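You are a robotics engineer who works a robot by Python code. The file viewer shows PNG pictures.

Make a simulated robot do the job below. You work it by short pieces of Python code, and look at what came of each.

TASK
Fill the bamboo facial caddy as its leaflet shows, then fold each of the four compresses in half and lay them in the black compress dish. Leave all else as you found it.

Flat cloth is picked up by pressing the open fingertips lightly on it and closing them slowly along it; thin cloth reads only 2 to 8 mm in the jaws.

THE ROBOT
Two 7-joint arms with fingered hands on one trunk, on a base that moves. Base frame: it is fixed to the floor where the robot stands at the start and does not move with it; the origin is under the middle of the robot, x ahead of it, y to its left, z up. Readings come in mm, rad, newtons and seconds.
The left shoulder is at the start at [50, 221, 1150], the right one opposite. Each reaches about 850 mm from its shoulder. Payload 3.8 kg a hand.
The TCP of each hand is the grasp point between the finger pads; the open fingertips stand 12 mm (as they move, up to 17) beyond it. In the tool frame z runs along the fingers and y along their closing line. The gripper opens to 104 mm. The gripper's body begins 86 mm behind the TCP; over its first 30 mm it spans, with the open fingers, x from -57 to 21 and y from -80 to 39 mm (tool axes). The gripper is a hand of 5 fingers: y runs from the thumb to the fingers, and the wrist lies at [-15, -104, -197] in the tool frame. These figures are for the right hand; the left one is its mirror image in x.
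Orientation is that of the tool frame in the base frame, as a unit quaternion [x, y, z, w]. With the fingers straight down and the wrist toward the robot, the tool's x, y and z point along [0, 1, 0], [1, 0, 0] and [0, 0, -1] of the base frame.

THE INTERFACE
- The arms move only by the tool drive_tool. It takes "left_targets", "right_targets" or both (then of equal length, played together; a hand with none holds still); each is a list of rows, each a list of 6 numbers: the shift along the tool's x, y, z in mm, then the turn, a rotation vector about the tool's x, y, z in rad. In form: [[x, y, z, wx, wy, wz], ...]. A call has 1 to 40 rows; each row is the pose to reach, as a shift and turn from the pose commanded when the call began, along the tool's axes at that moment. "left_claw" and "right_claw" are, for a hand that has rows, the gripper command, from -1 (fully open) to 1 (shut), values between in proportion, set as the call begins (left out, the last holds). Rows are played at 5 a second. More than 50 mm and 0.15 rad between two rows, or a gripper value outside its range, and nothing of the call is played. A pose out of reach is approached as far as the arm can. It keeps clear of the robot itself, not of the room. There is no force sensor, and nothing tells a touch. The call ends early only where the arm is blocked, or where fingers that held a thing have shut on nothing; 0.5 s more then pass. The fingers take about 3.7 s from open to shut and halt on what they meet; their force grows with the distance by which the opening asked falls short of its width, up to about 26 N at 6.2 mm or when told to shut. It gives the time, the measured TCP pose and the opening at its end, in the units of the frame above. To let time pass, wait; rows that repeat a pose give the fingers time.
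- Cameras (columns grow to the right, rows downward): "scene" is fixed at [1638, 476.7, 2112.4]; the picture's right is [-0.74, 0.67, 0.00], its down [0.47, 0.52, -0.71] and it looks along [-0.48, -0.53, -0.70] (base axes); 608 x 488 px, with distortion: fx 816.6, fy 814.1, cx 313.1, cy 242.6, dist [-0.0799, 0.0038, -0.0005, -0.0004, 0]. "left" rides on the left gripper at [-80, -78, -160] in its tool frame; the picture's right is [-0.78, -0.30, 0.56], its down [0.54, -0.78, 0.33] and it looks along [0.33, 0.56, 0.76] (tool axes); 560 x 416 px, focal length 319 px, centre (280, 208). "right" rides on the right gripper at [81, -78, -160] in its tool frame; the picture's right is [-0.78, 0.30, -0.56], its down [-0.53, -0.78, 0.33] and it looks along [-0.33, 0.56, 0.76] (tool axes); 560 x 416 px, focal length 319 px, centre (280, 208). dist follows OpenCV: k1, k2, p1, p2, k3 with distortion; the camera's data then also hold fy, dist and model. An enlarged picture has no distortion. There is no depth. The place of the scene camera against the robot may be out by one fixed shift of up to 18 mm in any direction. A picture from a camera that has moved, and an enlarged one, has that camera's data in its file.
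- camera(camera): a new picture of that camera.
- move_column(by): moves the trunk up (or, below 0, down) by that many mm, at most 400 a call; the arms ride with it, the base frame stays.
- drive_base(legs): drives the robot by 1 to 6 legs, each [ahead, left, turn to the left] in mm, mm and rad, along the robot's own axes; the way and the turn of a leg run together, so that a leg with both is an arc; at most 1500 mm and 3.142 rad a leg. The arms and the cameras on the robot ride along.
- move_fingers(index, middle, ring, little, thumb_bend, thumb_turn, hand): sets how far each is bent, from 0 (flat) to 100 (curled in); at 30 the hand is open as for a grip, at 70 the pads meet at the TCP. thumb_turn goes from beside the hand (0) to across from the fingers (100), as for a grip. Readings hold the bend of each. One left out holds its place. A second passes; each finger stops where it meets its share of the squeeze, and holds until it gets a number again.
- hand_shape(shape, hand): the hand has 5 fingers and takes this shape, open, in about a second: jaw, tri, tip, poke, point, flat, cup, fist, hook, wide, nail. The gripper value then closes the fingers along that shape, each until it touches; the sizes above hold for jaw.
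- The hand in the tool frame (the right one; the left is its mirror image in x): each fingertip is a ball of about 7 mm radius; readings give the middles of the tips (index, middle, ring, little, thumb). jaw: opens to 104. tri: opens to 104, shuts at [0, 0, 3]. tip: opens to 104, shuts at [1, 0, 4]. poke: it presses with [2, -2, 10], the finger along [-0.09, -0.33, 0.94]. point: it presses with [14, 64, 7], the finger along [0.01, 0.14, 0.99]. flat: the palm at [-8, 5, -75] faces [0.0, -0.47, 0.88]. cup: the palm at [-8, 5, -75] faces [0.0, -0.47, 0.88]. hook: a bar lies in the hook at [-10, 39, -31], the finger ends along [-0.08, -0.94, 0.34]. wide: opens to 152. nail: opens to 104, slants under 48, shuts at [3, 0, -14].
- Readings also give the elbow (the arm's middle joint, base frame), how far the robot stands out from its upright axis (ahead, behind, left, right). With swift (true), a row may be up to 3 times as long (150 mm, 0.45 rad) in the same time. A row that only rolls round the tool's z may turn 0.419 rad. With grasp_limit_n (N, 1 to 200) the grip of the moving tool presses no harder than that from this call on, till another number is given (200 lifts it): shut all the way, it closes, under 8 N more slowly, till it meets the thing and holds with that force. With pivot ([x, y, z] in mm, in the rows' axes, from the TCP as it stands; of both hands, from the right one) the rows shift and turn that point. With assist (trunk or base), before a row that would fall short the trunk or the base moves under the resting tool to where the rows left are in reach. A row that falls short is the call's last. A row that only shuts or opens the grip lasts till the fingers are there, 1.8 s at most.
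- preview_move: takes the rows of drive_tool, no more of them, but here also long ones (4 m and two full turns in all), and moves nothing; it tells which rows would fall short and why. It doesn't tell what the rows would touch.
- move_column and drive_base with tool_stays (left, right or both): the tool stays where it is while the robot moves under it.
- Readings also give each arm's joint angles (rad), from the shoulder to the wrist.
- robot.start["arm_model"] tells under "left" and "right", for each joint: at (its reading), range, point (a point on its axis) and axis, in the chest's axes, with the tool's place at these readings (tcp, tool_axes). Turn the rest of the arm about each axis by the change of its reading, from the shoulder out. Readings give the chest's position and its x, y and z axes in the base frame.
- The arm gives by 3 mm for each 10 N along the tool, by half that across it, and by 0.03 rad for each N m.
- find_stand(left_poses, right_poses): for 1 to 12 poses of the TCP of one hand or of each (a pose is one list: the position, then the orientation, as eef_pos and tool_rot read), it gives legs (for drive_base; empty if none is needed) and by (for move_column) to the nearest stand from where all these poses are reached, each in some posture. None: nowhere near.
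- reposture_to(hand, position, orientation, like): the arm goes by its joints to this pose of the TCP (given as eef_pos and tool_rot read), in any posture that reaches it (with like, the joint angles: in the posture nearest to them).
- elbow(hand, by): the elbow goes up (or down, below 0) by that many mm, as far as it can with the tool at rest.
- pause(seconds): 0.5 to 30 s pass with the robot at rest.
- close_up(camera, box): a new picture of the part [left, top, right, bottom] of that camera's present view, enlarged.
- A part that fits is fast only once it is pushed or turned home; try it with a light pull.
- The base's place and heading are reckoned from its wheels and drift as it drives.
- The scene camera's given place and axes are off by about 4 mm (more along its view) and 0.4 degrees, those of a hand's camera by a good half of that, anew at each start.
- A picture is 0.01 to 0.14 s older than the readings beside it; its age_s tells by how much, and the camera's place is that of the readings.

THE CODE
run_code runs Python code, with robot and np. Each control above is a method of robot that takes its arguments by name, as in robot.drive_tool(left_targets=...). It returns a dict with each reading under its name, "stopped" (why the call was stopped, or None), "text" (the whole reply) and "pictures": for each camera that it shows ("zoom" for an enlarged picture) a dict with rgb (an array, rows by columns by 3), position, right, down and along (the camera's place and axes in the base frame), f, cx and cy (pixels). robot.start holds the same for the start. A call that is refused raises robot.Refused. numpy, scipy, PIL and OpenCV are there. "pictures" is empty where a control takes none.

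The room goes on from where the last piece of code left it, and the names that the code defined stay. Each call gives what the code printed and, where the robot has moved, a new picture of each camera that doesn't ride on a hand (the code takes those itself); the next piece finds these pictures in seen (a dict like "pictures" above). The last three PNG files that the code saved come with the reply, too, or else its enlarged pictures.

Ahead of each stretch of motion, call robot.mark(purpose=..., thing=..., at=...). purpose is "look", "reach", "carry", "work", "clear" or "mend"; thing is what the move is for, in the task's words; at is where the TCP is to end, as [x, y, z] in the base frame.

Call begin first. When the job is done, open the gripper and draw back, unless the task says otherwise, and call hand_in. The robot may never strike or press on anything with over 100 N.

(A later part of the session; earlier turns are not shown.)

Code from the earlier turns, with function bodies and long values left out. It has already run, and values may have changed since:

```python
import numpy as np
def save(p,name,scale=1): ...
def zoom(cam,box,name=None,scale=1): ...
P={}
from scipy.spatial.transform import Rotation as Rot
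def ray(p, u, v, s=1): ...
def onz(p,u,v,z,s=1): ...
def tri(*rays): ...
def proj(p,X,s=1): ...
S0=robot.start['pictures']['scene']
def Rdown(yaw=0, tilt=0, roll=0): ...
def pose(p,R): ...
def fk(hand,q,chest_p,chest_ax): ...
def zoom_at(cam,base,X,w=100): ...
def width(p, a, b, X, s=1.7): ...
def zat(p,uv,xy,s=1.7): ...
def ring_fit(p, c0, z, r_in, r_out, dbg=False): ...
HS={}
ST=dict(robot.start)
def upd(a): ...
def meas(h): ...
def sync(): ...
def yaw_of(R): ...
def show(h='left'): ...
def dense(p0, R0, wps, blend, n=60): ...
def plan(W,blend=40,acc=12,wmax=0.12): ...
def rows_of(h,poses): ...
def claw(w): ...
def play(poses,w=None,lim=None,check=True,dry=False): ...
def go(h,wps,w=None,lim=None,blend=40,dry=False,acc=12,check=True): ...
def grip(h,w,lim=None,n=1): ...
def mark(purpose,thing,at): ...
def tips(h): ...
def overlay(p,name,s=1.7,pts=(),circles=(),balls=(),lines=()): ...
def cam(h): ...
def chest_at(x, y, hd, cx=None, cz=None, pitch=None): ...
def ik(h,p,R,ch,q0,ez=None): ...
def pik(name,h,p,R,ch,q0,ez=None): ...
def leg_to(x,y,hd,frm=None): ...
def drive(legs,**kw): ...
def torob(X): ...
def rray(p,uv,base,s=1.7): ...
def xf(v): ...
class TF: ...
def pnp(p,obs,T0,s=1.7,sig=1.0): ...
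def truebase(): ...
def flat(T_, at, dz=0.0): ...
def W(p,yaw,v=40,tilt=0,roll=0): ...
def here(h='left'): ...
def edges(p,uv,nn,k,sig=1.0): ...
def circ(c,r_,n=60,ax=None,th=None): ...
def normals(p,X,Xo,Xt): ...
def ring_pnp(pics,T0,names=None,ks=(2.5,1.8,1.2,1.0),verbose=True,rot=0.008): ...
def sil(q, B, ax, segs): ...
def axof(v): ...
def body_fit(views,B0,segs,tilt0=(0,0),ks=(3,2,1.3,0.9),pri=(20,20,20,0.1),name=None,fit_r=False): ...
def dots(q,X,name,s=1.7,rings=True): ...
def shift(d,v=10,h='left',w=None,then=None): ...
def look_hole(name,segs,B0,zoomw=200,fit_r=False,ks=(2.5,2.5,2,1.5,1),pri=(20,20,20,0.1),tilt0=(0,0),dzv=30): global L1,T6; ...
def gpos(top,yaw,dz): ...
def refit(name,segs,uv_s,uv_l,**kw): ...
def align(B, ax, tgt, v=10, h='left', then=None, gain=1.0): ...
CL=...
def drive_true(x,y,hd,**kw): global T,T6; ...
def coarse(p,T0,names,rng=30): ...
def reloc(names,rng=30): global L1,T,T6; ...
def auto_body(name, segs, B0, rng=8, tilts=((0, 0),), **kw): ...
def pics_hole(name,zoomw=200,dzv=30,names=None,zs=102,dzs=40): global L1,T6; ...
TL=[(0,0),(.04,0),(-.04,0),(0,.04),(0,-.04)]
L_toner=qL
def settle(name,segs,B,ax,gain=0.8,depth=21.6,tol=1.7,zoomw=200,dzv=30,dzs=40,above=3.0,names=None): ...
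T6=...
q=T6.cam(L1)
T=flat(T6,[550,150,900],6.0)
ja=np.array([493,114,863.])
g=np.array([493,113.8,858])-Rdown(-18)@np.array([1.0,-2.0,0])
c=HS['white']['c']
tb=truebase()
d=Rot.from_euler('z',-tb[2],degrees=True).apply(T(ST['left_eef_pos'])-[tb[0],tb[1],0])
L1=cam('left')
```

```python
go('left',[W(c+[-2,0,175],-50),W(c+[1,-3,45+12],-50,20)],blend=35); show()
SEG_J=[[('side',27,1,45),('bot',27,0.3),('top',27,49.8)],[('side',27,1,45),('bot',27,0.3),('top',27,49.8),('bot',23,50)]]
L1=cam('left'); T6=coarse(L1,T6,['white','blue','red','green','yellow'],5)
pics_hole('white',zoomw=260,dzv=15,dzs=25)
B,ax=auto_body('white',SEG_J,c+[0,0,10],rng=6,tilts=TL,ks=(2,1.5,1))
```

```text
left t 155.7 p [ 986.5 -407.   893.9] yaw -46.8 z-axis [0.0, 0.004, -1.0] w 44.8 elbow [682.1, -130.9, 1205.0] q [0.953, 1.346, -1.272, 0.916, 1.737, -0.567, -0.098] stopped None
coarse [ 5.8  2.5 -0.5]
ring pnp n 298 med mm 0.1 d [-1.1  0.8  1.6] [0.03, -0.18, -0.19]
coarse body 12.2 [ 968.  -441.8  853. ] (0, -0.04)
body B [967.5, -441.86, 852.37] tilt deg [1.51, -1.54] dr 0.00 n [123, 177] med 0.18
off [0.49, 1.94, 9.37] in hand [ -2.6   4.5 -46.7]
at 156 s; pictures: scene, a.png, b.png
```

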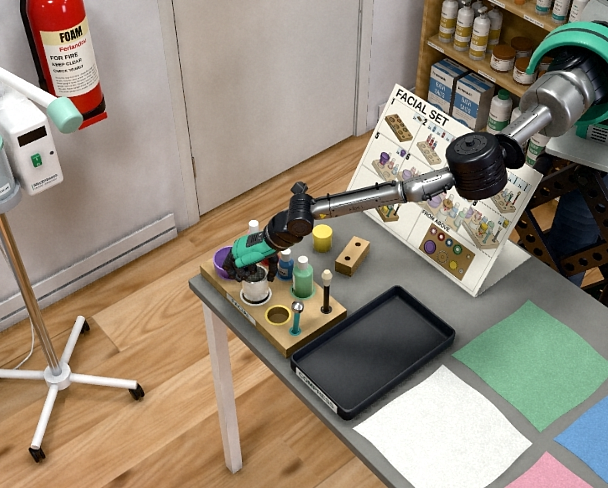

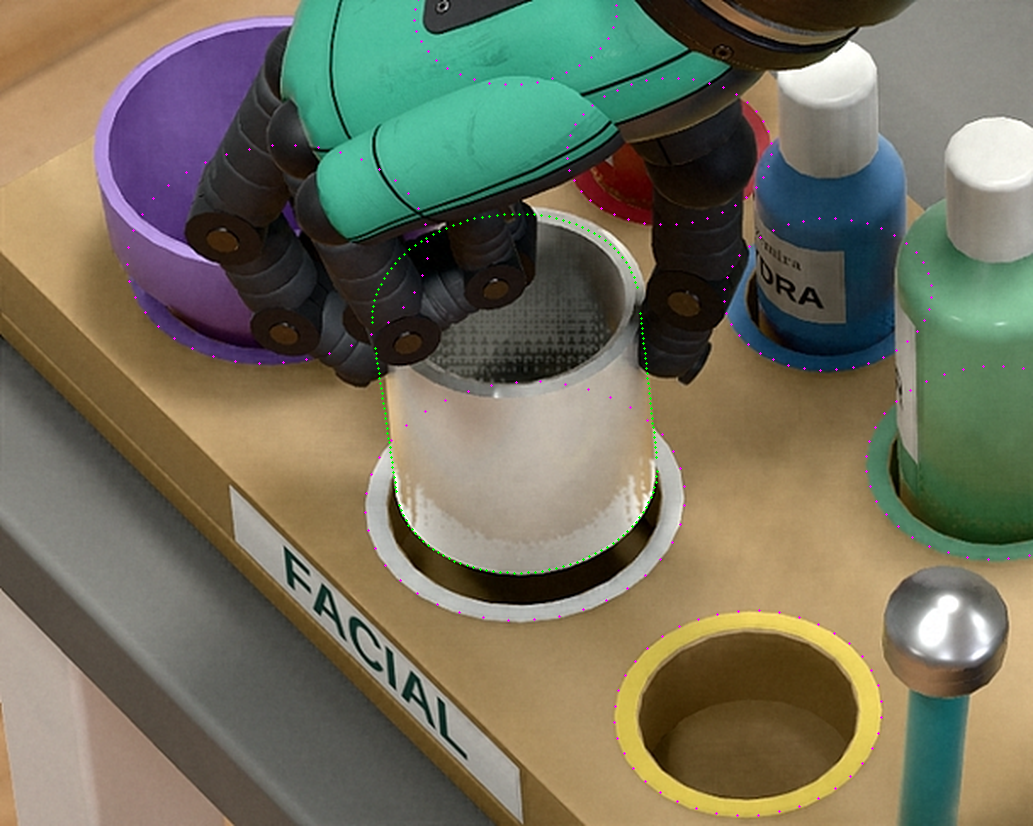

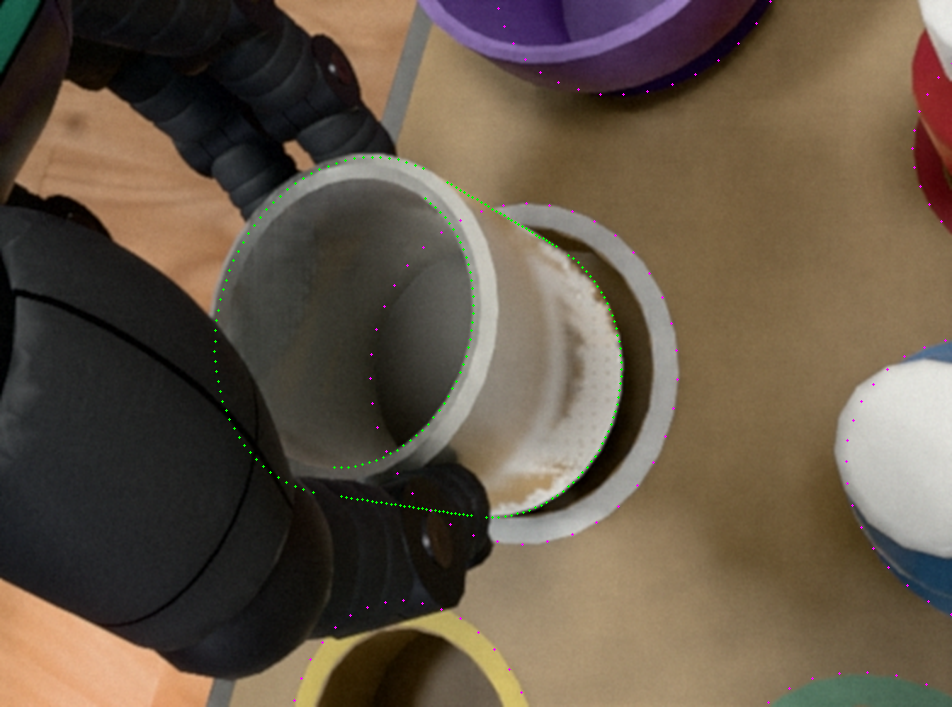

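```python
SEG_J=[[('side',27,1,30),('bot',27,0.3),('top',27,51.3),('bot',23.2,51.5)],[('side',27,1,45),('bot',27,0.3),('top',27,51.3),('bot',23.2,51.5)]]
B,ax=body_fit([P['sz'],T6.cam(P['lz'])],B,SEG_J,ks=(2,1.5,1),tilt0=ax[:2],name=['a.png','b.png'])
B,ax=settle('white',SEG_J,B,ax,gain=0.7,zoomw=260,dzv=15,dzs=25,above=3.0,tol=1.6)
```

```text
body B [967.58, -441.9, 852.35] tilt deg [1.02, -1.38] dr 0.00 n [157, 175] med 0.18
ring pnp n 260 med mm 0.1 d [ 0.5 -0.3  0. ] [-0.02, 0.09, 0.15]
body B [967.3, -444.47, 845.94] tilt deg [0.72, 0.01] dr -0.00 n [164, 175] med 0.21
off [0.3, -0.66, 2.94]
left t 157.6 p [ 985.6 -408.3  864.4] yaw -46.8 z-axis [0.011, -0.017, -1.0] w 44.6 elbow [680.0, -139.0, 1190.9] q [0.881, 1.297, -1.258, 0.859, 1.81, -0.485, -0.161] stopped None
meas-cmd [ 0.7 -0.   1.2]
at 158 s; pictures: scene, a.png, b.png, c.png
```

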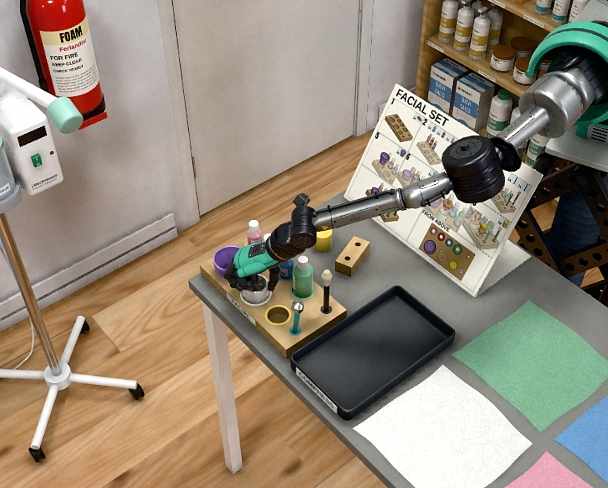

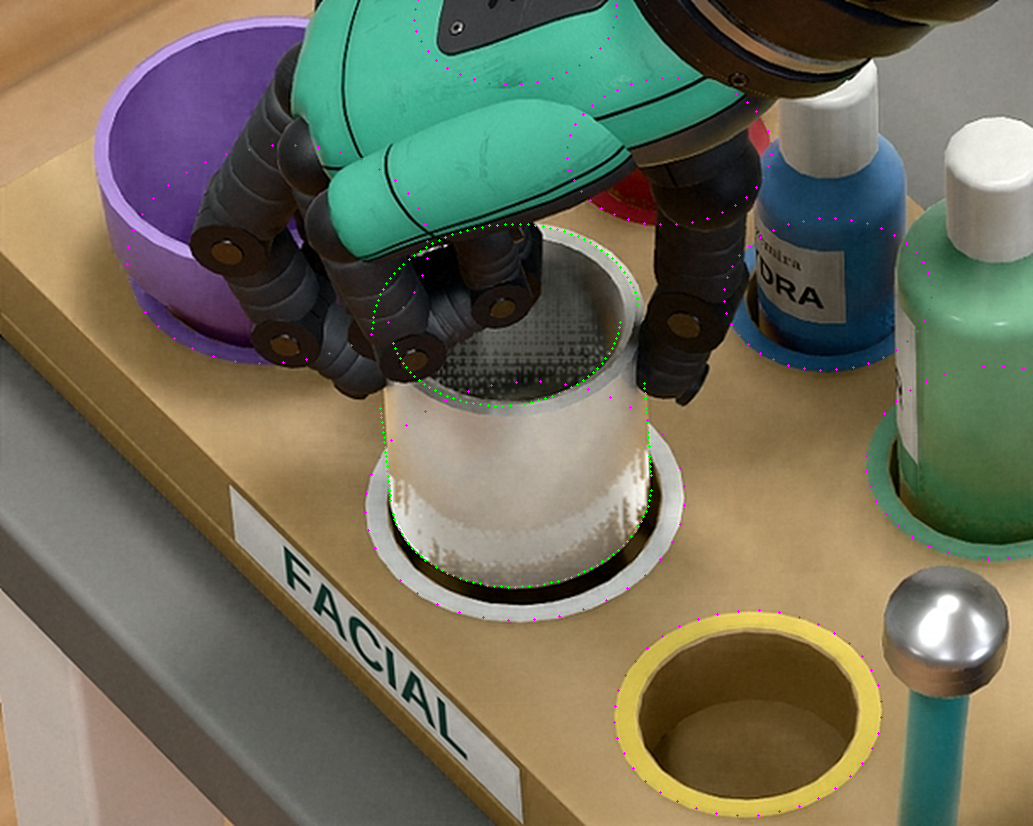

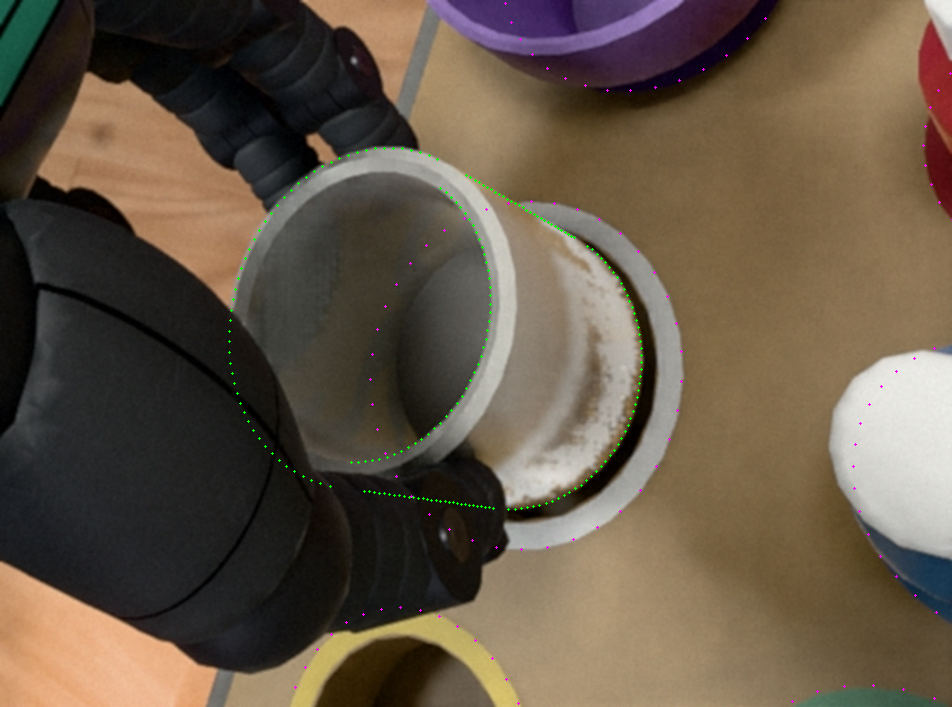

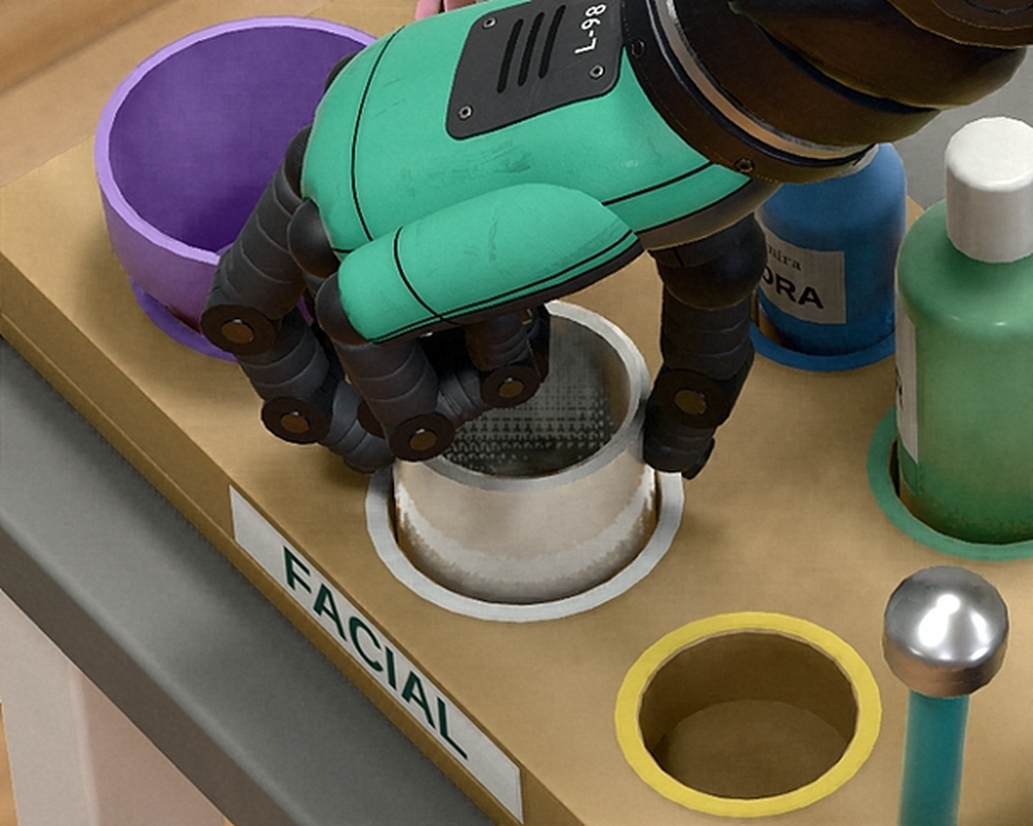

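```python
tp=np.array(ST['left_eef_pos'])
mark('clear','white jar',tp+[0,0,120])
grip('left',66)
p_,_=here()
go('left',[W([p_[0],p_[1],1005],-50,25),W([860,-455,1025],-60)],blend=40); show()
mark('reach','wooden lid',[496,328,830])
drive_true(115,-200,-10); show()
L1=cam('left'); overlay(T.cam(L1),'a.png',pts=list(CL.values()))
P['jar_s']=zoom_at('scene',S0,[967,-444,860],102); save(P['jar_s'],'b.png',1.7)
```

```text
left t 161.8 p [ 879.  -422.5 1019.2] yaw -56.5 z-axis [0.002, -0.001, -1.0] w 67.2 elbow [668.1, -46.7, 1267.9] q [1.147, 1.703, -1.267, 1.597, 1.499, -0.77, 0.206] stopped None
base [120.2, -211.0, -0.136] stands [510.0, 380.0, 650.0, 540.0] chest [103.6, -209.0, 1257.0] stopped None
true base guess [np.float64(115.5), np.float64(-199.7), np.float64(-8.2)]
left t 165.1 p [ 637.3  311.3 1019. ] yaw 6.3 z-axis [0.001, 0.001, -1.0] w 67.2 elbow [207.0, 295.9, 1268.1] q [1.145, 1.705, -1.267, 1.599, 1.501, -0.768, 0.206] stopped None
at 165 s; pictures: scene, a.png, b.png
```

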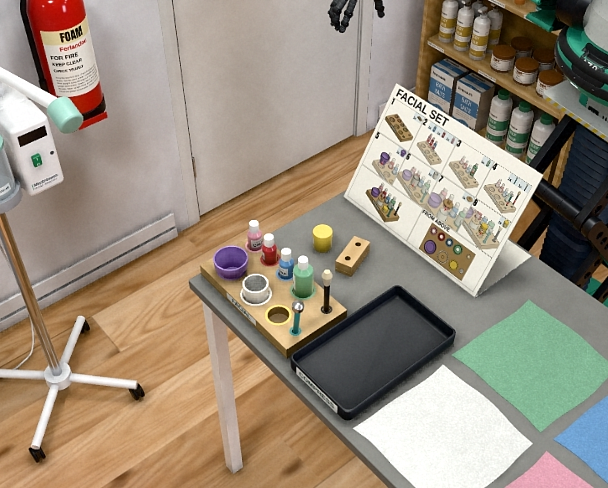

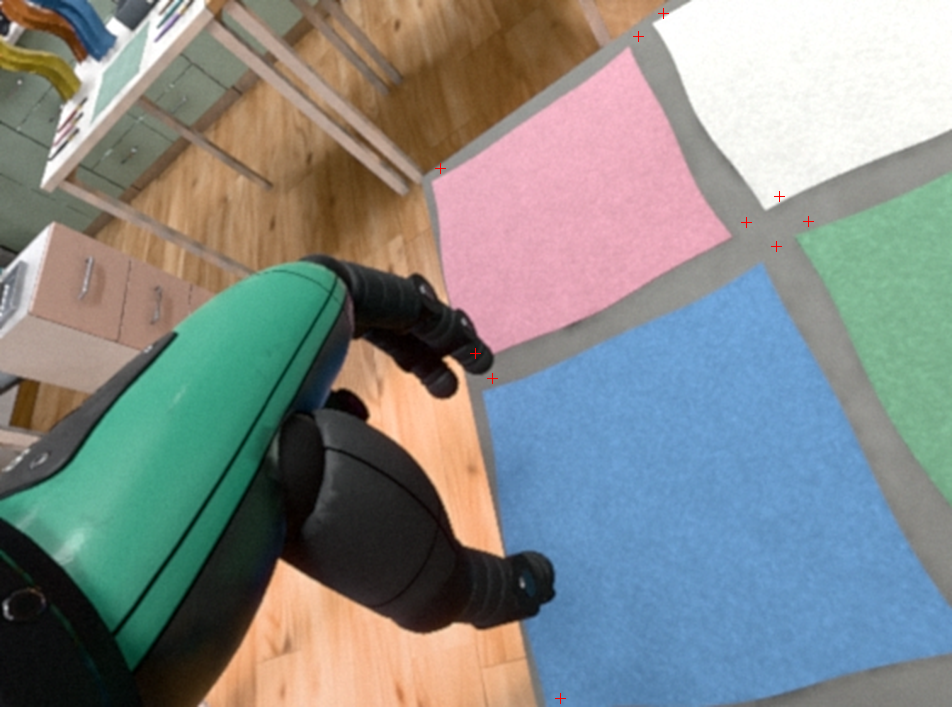

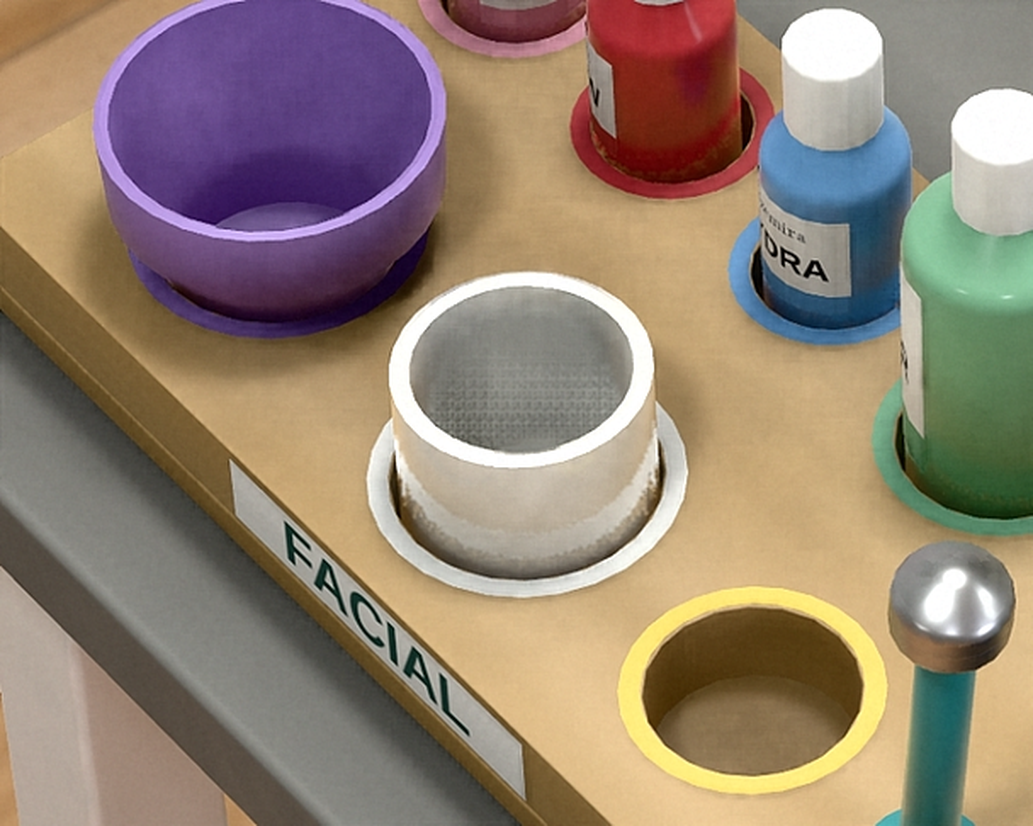

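```python
T6=pnp(L1,[(CL['g3'],(796,237)),(CL['w3'],(765,210)),(CL['b'],(763,263)),(CL['p'],(732,237)),(CL['w4'],(653,24)),(CL['p2'],(629,47)),(CL['p3'],(432,180)),(CL['b3'],(482,391))],T)
T=flat(T6,[550,300,900],6.0); print(truebase())
Bj,axj=body_fit([P['jar_s']],np.r_[c[:2],821],[('side',27,26,48),('top',27,51.3),('ring',22.5,51.5)],pri=(1.5,1.5,0.5,0.002),ks=(2,1.5,1),name=['c.png'])
li=np.array([496,326,845.])
go('left',[W(li+[25,0,90],0),W(li+[0,-1.5,38],0,22)],w=60,blend=30); show()
L1=cam('left'); P['lz']=zoom_at('left',T.cam(L1),li-[0,0,15],200)
overlay(T.cam(P['lz']),'b.png',circles=[(li,7),(np.r_[li[:2],823],27)],balls=[(T(t),7) for t in tips('left')])
save(L1,'a.png',1.7)
```

```text
pnp res px [-0.5, 0.0, 0.8, 0.5, -0.2, -0.6, 0.6, 0.2, -0.2, 0.5, -0.6, 0.1, 0.1, -1.0, -0.1, 0.1] d [  7.  -14.   -2.8] [-0.05, 0.29, -0.05]
[np.float64(122.4), np.float64(-212.0), np.float64(-8.3)]
body B [964.86, -446.35, 821.25] tilt deg [0.57, 1.02] dr 0.00 n [171] med 0.15
left t 167.3 p [488.4 329.2 876.8] yaw 0.6 z-axis [-0.0, 0.006, -1.0] w 59.8 elbow [141.8, 294.0, 1293.0] q [1.051, 1.943, -1.754, 1.782, 1.813, -0.192, -0.216] stopped None
at 167 s; pictures: scene, c.png, b.png, a.png
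```

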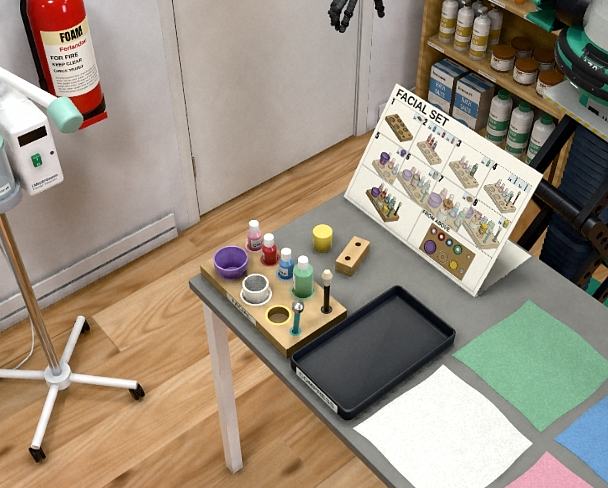

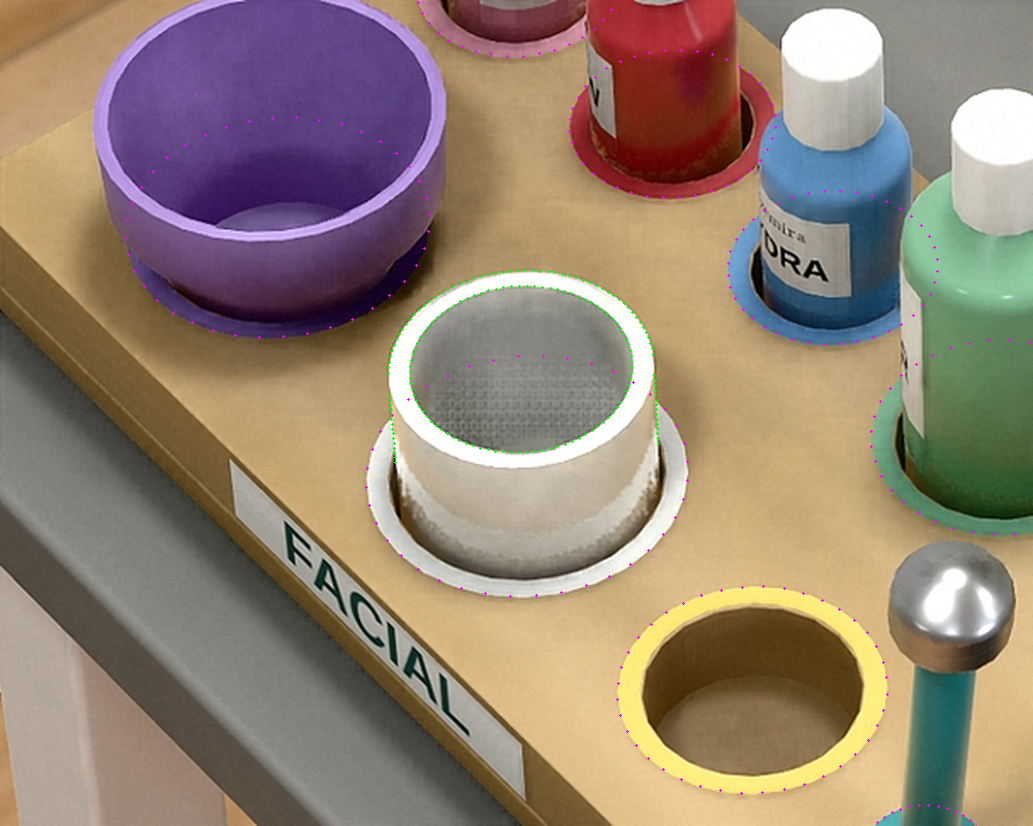

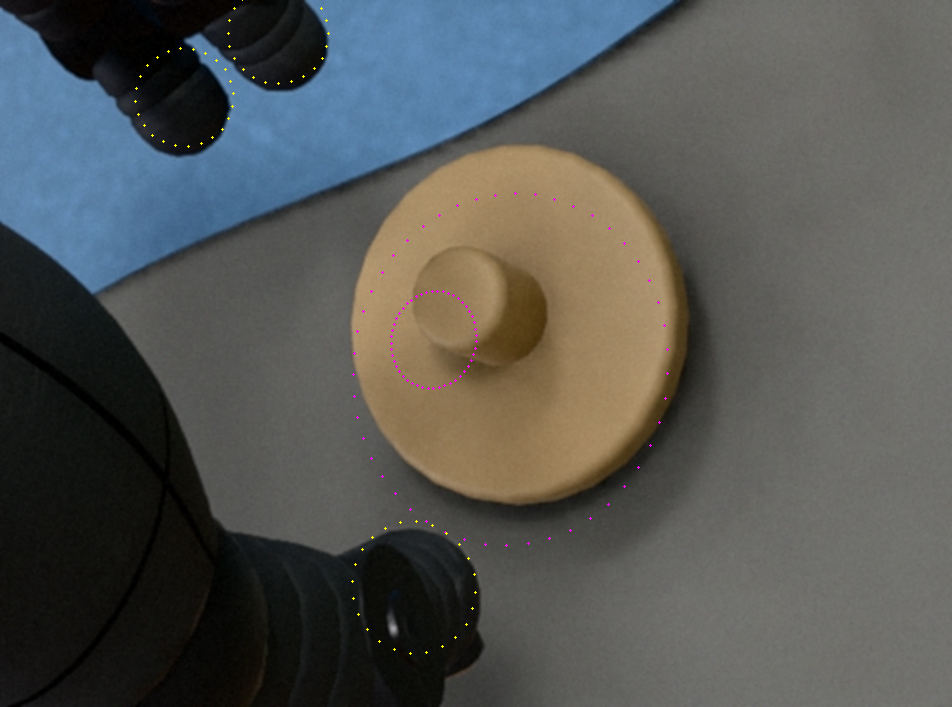

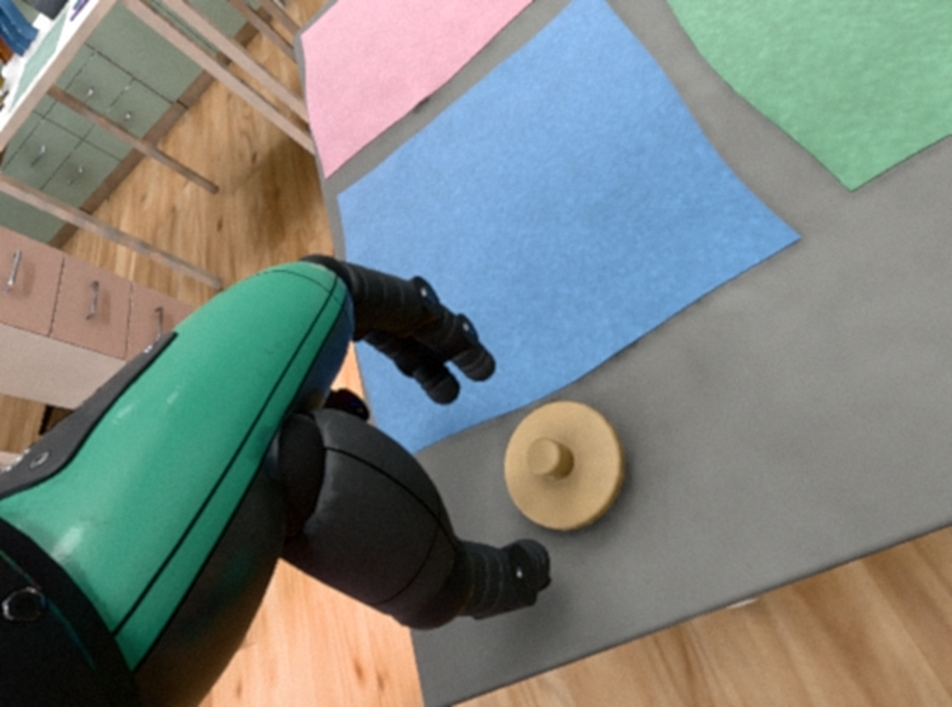

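```python
q=T.cam(P['lz']); qL=T.cam(L1)
print('cloth check',onz(qL,801,238,814,1.7),CL['b2'],onz(qL,851,190,814,1.7),CL['g4'])
print('table z by triangulation',tri(ray(qL,801,238,1.7),ray(L_toner,636,427,1.7)),tri(ray(qL,851,190,1.7),ray(L_toner,668,393,1.7)))
for z in (821,824,827):
    X=onz(q,499,310,z,1.7); top=zat(q,(459,299),X); print(z,X,top,width(q,(463,246),(456,352),top),width(q,(530,144),(515,504),X))
Bl,axl=body_fit([q],[501,319,824],[('top',27,0),('bot',27,-5)],pri=(10,10,3,0.002),ks=(4,3,2,1),name=['b.png'])
print('first view',tri(ray(q,459,299,1.7),ray(TF(np.eye(3),[0,-3,6]).cam(P['l_b']),109,690,1.7)))
sz=P['jar_s']
for n,uv in (('blue',(834,46)),('green',(1001,126))): print(n,zat(sz,uv,HS[n]['c']))
```

```text
cloth check [538.7 191.1 814. ] [540.7 194.3 814. ] [545.2 166.6 814. ] [546.9 167.9 814. ]
table z by triangulation (array([537. , 192.8, 820. ]), [1.4, 1.4]) (array([545.1, 167.4, 816. ]), [0.9, 0.9])
821 [504.4 323.6 821. ] [503.9 324.1 834.1] 16.0 55.9
824 [503.2 322.5 824. ] [502.8 323.  836.9] 15.8 55.2
827 [502.1 321.4 827. ] [501.6 321.9 839.7] 15.6 54.4
body B [501.81, 321.85, 827.28] tilt deg [2.11, 1.56] dr 0.00 n [107] med 0.07
first view (array([500.1, 320.5, 843.4]), [0.0, 0.0])
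blue [ 880.9 -444.9  909.2]
green [ 887.1 -385.9  935.1]
at 167 s; pictures: b.png
```

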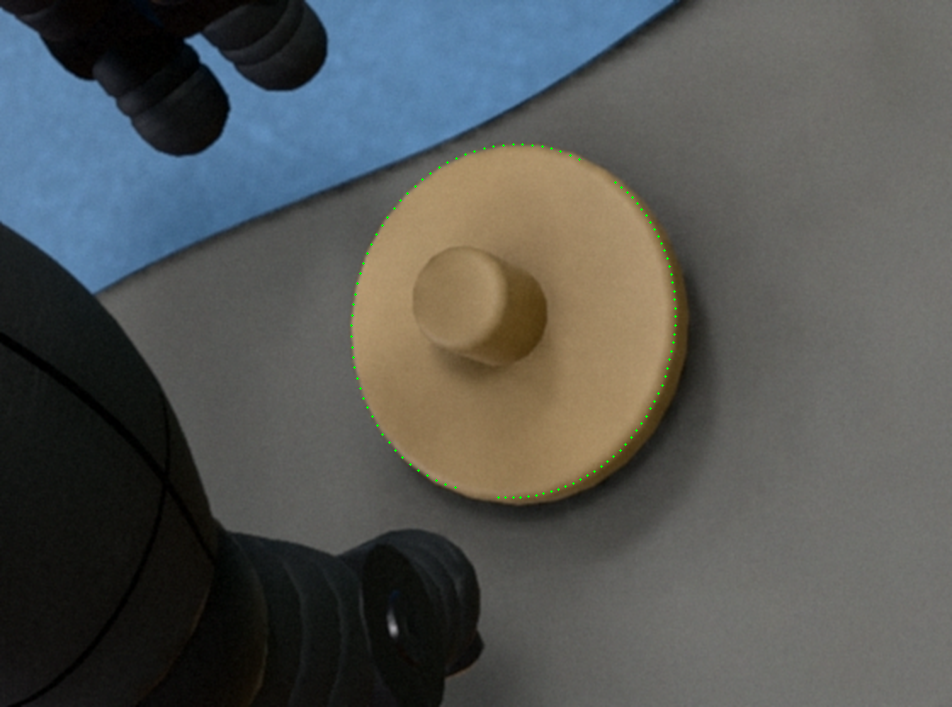

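```python
t0=onz(q,459,299,841,1.7); print(t0)
g=gpos([t0[0],t0[1],839.5],0,0)
go('left',[W(g+[0,0,14],0,7),W(g,0,7)],w=34,blend=5); grip('left',0,lim=10); show(); print(ST['left_fingertips'])
L1=cam('left'); P['lz']=zoom_at('left',T.cam(L1),g-[0,0,5],200); save(P['lz'],'b.png',1.7)
```

```text
[501.1 321.4 841. ]
left t 170.9 p [496.2 324.8 834. ] yaw 0.6 z-axis [-0.0, 0.006, -1.0] w 4.8 elbow [172.0, 298.0, 1274.1] q [1.019, 1.819, -1.82, 1.691, 1.808, -0.089, -0.192] stopped None
[[-9.2, 5.9, 3.9], [8.0, 11.5, 4.1], [25.1, -7.2, -60.3], [35.2, -8.8, -65.7], [0.2, -12.5, 3.6]]
at 171 s; pictures: scene, b.png
```

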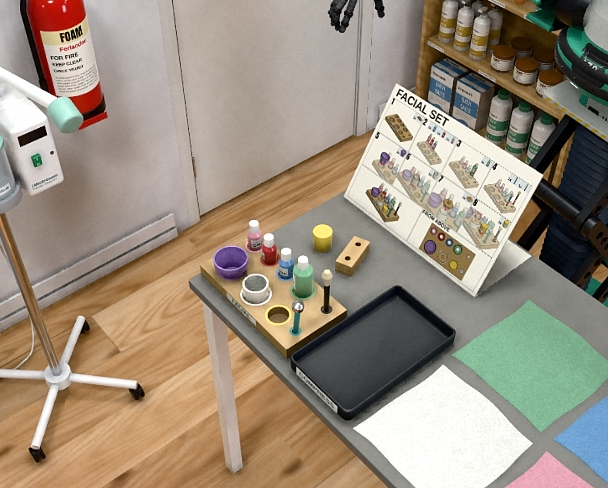

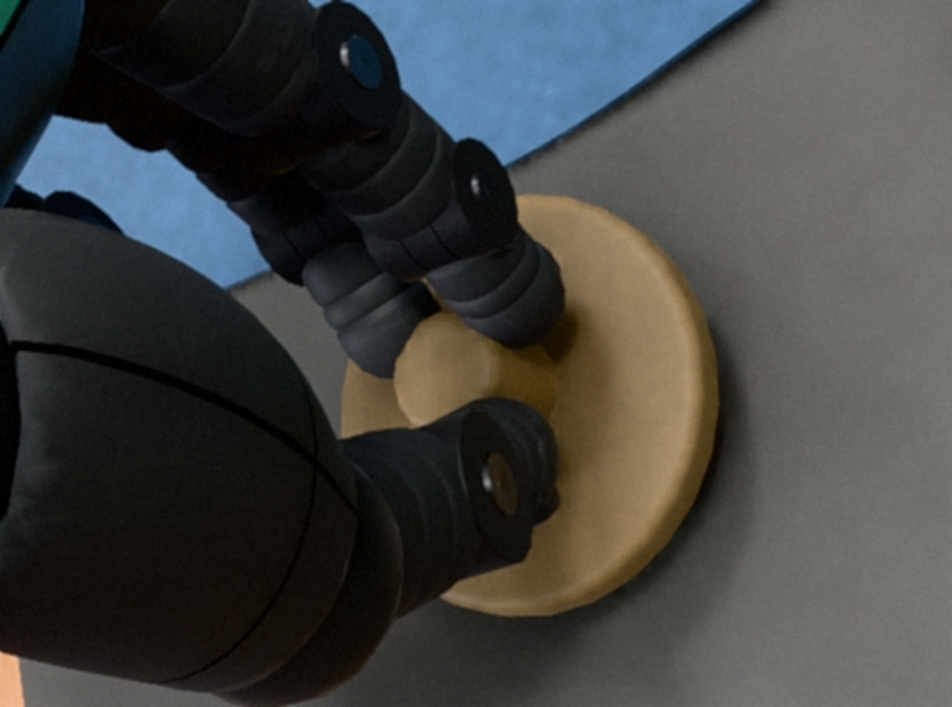

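```python
c=HS['white']['c']
mark('carry','wooden lid',T.inv()(c+[0,0,52]))
go('left',[W(g+[0,0,25],0,10),W(g+[0,0,70],0,22),W([615,375,1020],14,32)],blend=[0,45],acc=8); show(); print(ST['left_fingertips'])
L1=cam('left'); P['lz']=zoom_at('left',T.cam(L1),T(ST['left_eef_pos'])-[0,0,5],200); save(P['lz'],'b.png',1.7)
tb=truebase(); d=Rot.from_euler('z',-tb[2],degrees=True).apply(T(ST['left_eef_pos'])-[tb[0],tb[1],0]); print(d,Rot.from_euler('z',-74,degrees=True).apply(d)+[178,-200,0])
```

```text
left t 174.2 p [ 607.6  379.9 1013.9] yaw 14.5 z-axis [-0.002, 0.001, -1.0] w 4.3 elbow [189.0, 296.9, 1279.1] q [1.073, 1.78, -1.264, 1.51, 1.583, -0.716, 0.182] stopped None
[[-9.2, 5.9, 3.9], [8.9, 11.3, 4.6], [24.4, -4.9, -65.1], [37.5, -6.0, -69.9], [0.4, -12.0, 3.7]]
[ 401.6  652.3 1019.9] [ 915.7 -406.2 1019.9]
at 174 s; pictures: scene, b.png
```

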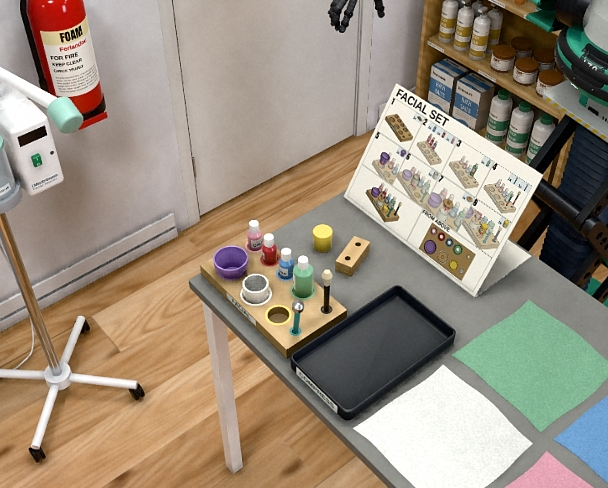

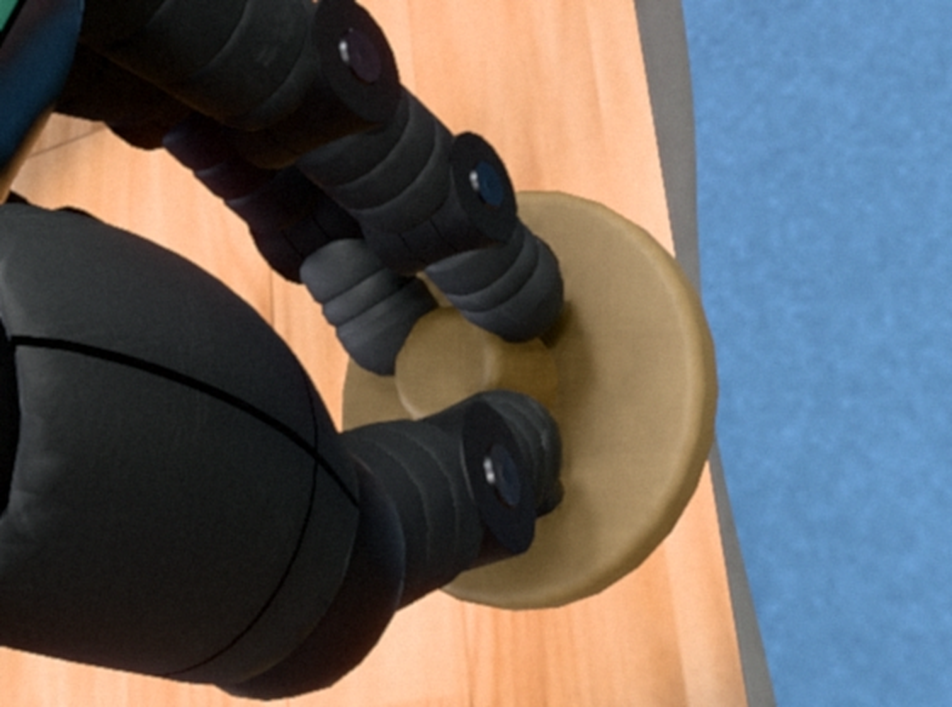

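```python
drive_true(180,-205,-74); show()
reloc(['pink','green','yellow','blue','red','teal','black'],rng=22)
```

```text
base [180.6, -204.9, -1.242] stands [450.0, 340.0, 720.0, 540.0] chest [172.6, -187.9, 1255.9] stopped None
true base guess [np.float64(182.9), np.float64(-208.0), np.float64(-74.7)]
left t 177.3 p [ 923.9 -378.2 1014.5] yaw -49.1 z-axis [-0.001, 0.004, -1.0] w 3.0 elbow [664.0, -40.1, 1279.0] q [1.073, 1.78, -1.264, 1.508, 1.583, -0.717, 0.18] stopped None
coarse [ 9.  -8.5 12.5]
ring pnp n 318 med mm 0.14 d [6.1 0.1 7.4] [-0.15, 0.07, 1.27]
[np.float64(174.8), np.float64(-193.4), np.float64(-74.8)]
at 177 s; pictures: scene, c.png
```

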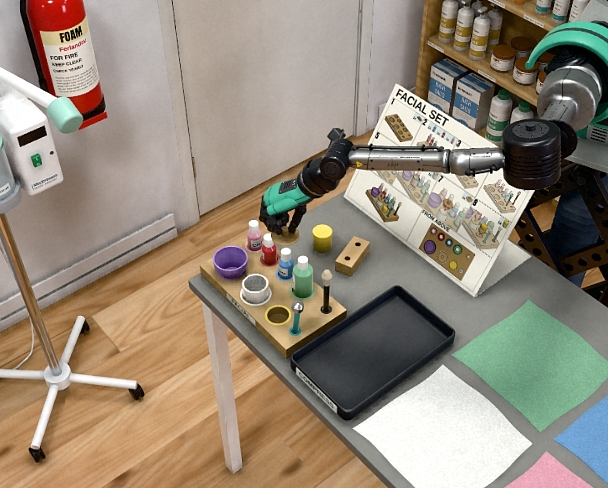

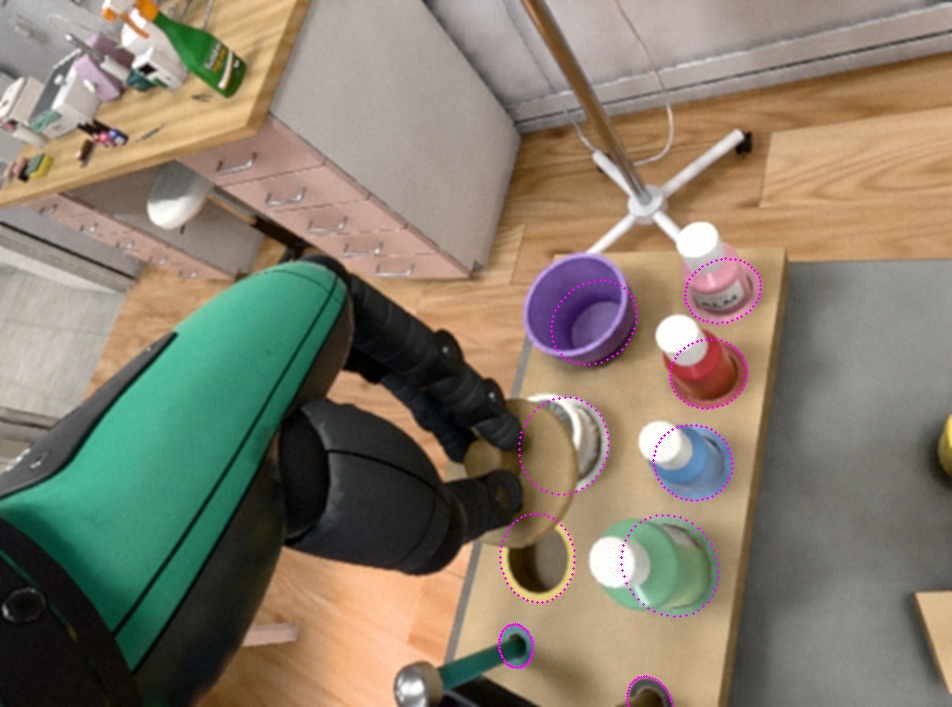

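```python
go('left',[W(c+[-3,0,150],-50),W([c[0]+1,c[1]-3.5,914],-50,18)],blend=35); show()
L1=cam('left'); T6=coarse(L1,T6,['white','blue','red','green','yellow'],5)
pics_hole('white',zoomw=240,dzv=35,dzs=40)
save(P['sz'],'a.png',1.7); overlay(T6.cam(P['lz']),'b.png',circles=[(np.r_[c[:2],874],27),(c,33.1)])
```

```text
left t 180.0 p [ 989.6 -407.8  907.4] yaw -46.4 z-axis [0.003, 0.003, -1.0] w 3.8 elbow [684.9, -127.9, 1213.9] q [0.958, 1.403, -1.276, 0.96, 1.735, -0.574, -0.07] stopped None
coarse [ 7.4  2.5 -0.5]
ring pnp n 311 med mm 0.09 d [0.2 0.2 1.7] [0.02, -0.09, 0.22]
at 180 s; pictures: scene, a.png, b.png
```

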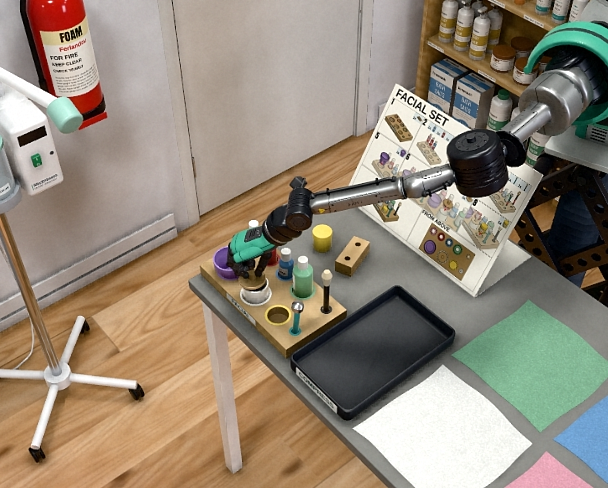

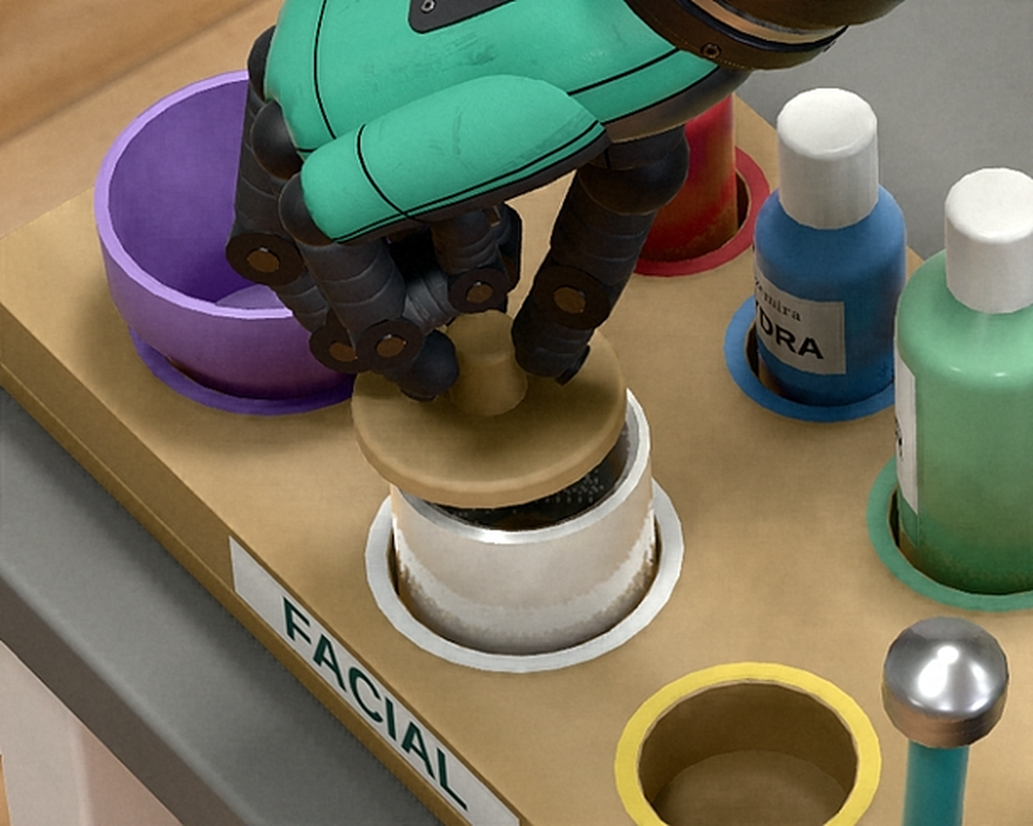

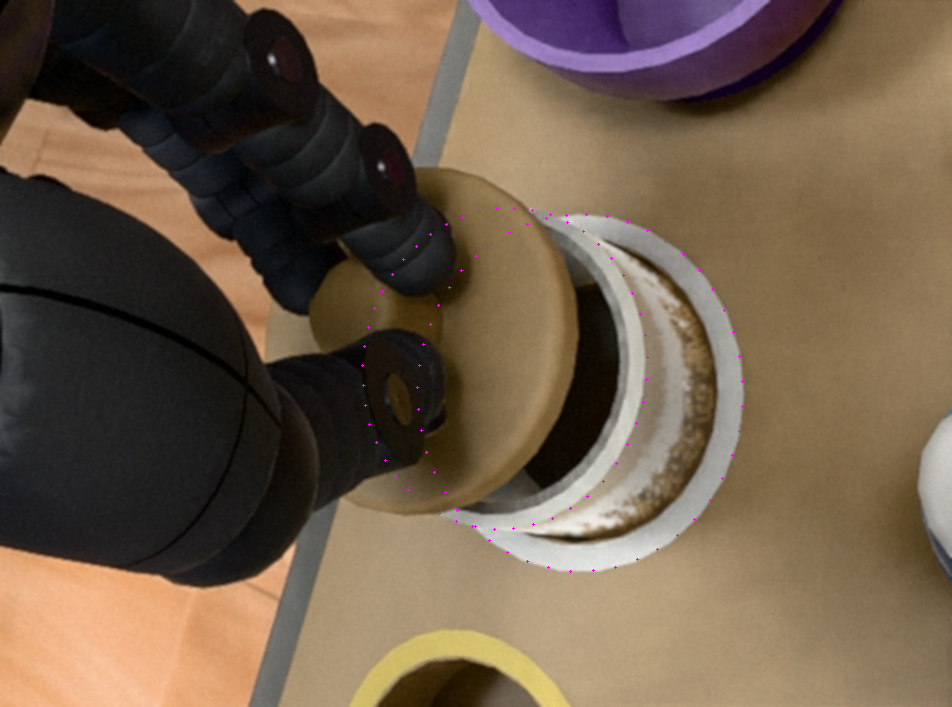

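```python
V=[P['sz'],T6.cam(P['lz'])]
Bj,axj=body_fit([P['jar_s'],V[1]],np.r_[c[:2],823],[[('top',27,51.3),('ring',22.5,51.5)],[('bot',27,51.3),('bot',22.5,51.5)]],pri=(2,2,3,0.002),ks=(2,1.5,1),name=['c.png'])
J=Bj+axj*51.5; print('rim',J)
B0,e=tri(ray(V[0],489,392,1.7),ray(V[1],410,332,1.7)); print(B0,e)
SEG_L=[[('bot',27.6,0.3),('top',27.6,4.7),('bot',7.7,5),('top',7.7,19.5)],[('bot',27.6,0.3),('top',27.6,4.7),('top',7.7,19.5)]]
B,ax=body_fit(V,B0-[0,0,5],SEG_L,ks=(3,2,1.5,1),name=['a.png','b.png'],fit_r=True); print(B-J, B-T6(ST['left_eef_pos']))
```

```text
body B [965.97, -444.16, 823.66] tilt deg [0.89, 0.46] dr 0.00 n [144, 96] med 0.18
rim [ 966.8 -443.7  875.2]
[ 972.5 -444.5  894.7] [0.0, 0.0]
body B [973.18, -444.4, 890.67] tilt deg [-0.64, -0.06] dr 0.27 n [112, 105] med 0.13
[ 6.4 -0.6 15.5] [  1.7   4.  -21.9]
at 180 s; pictures: c.png, a.png, b.png
```

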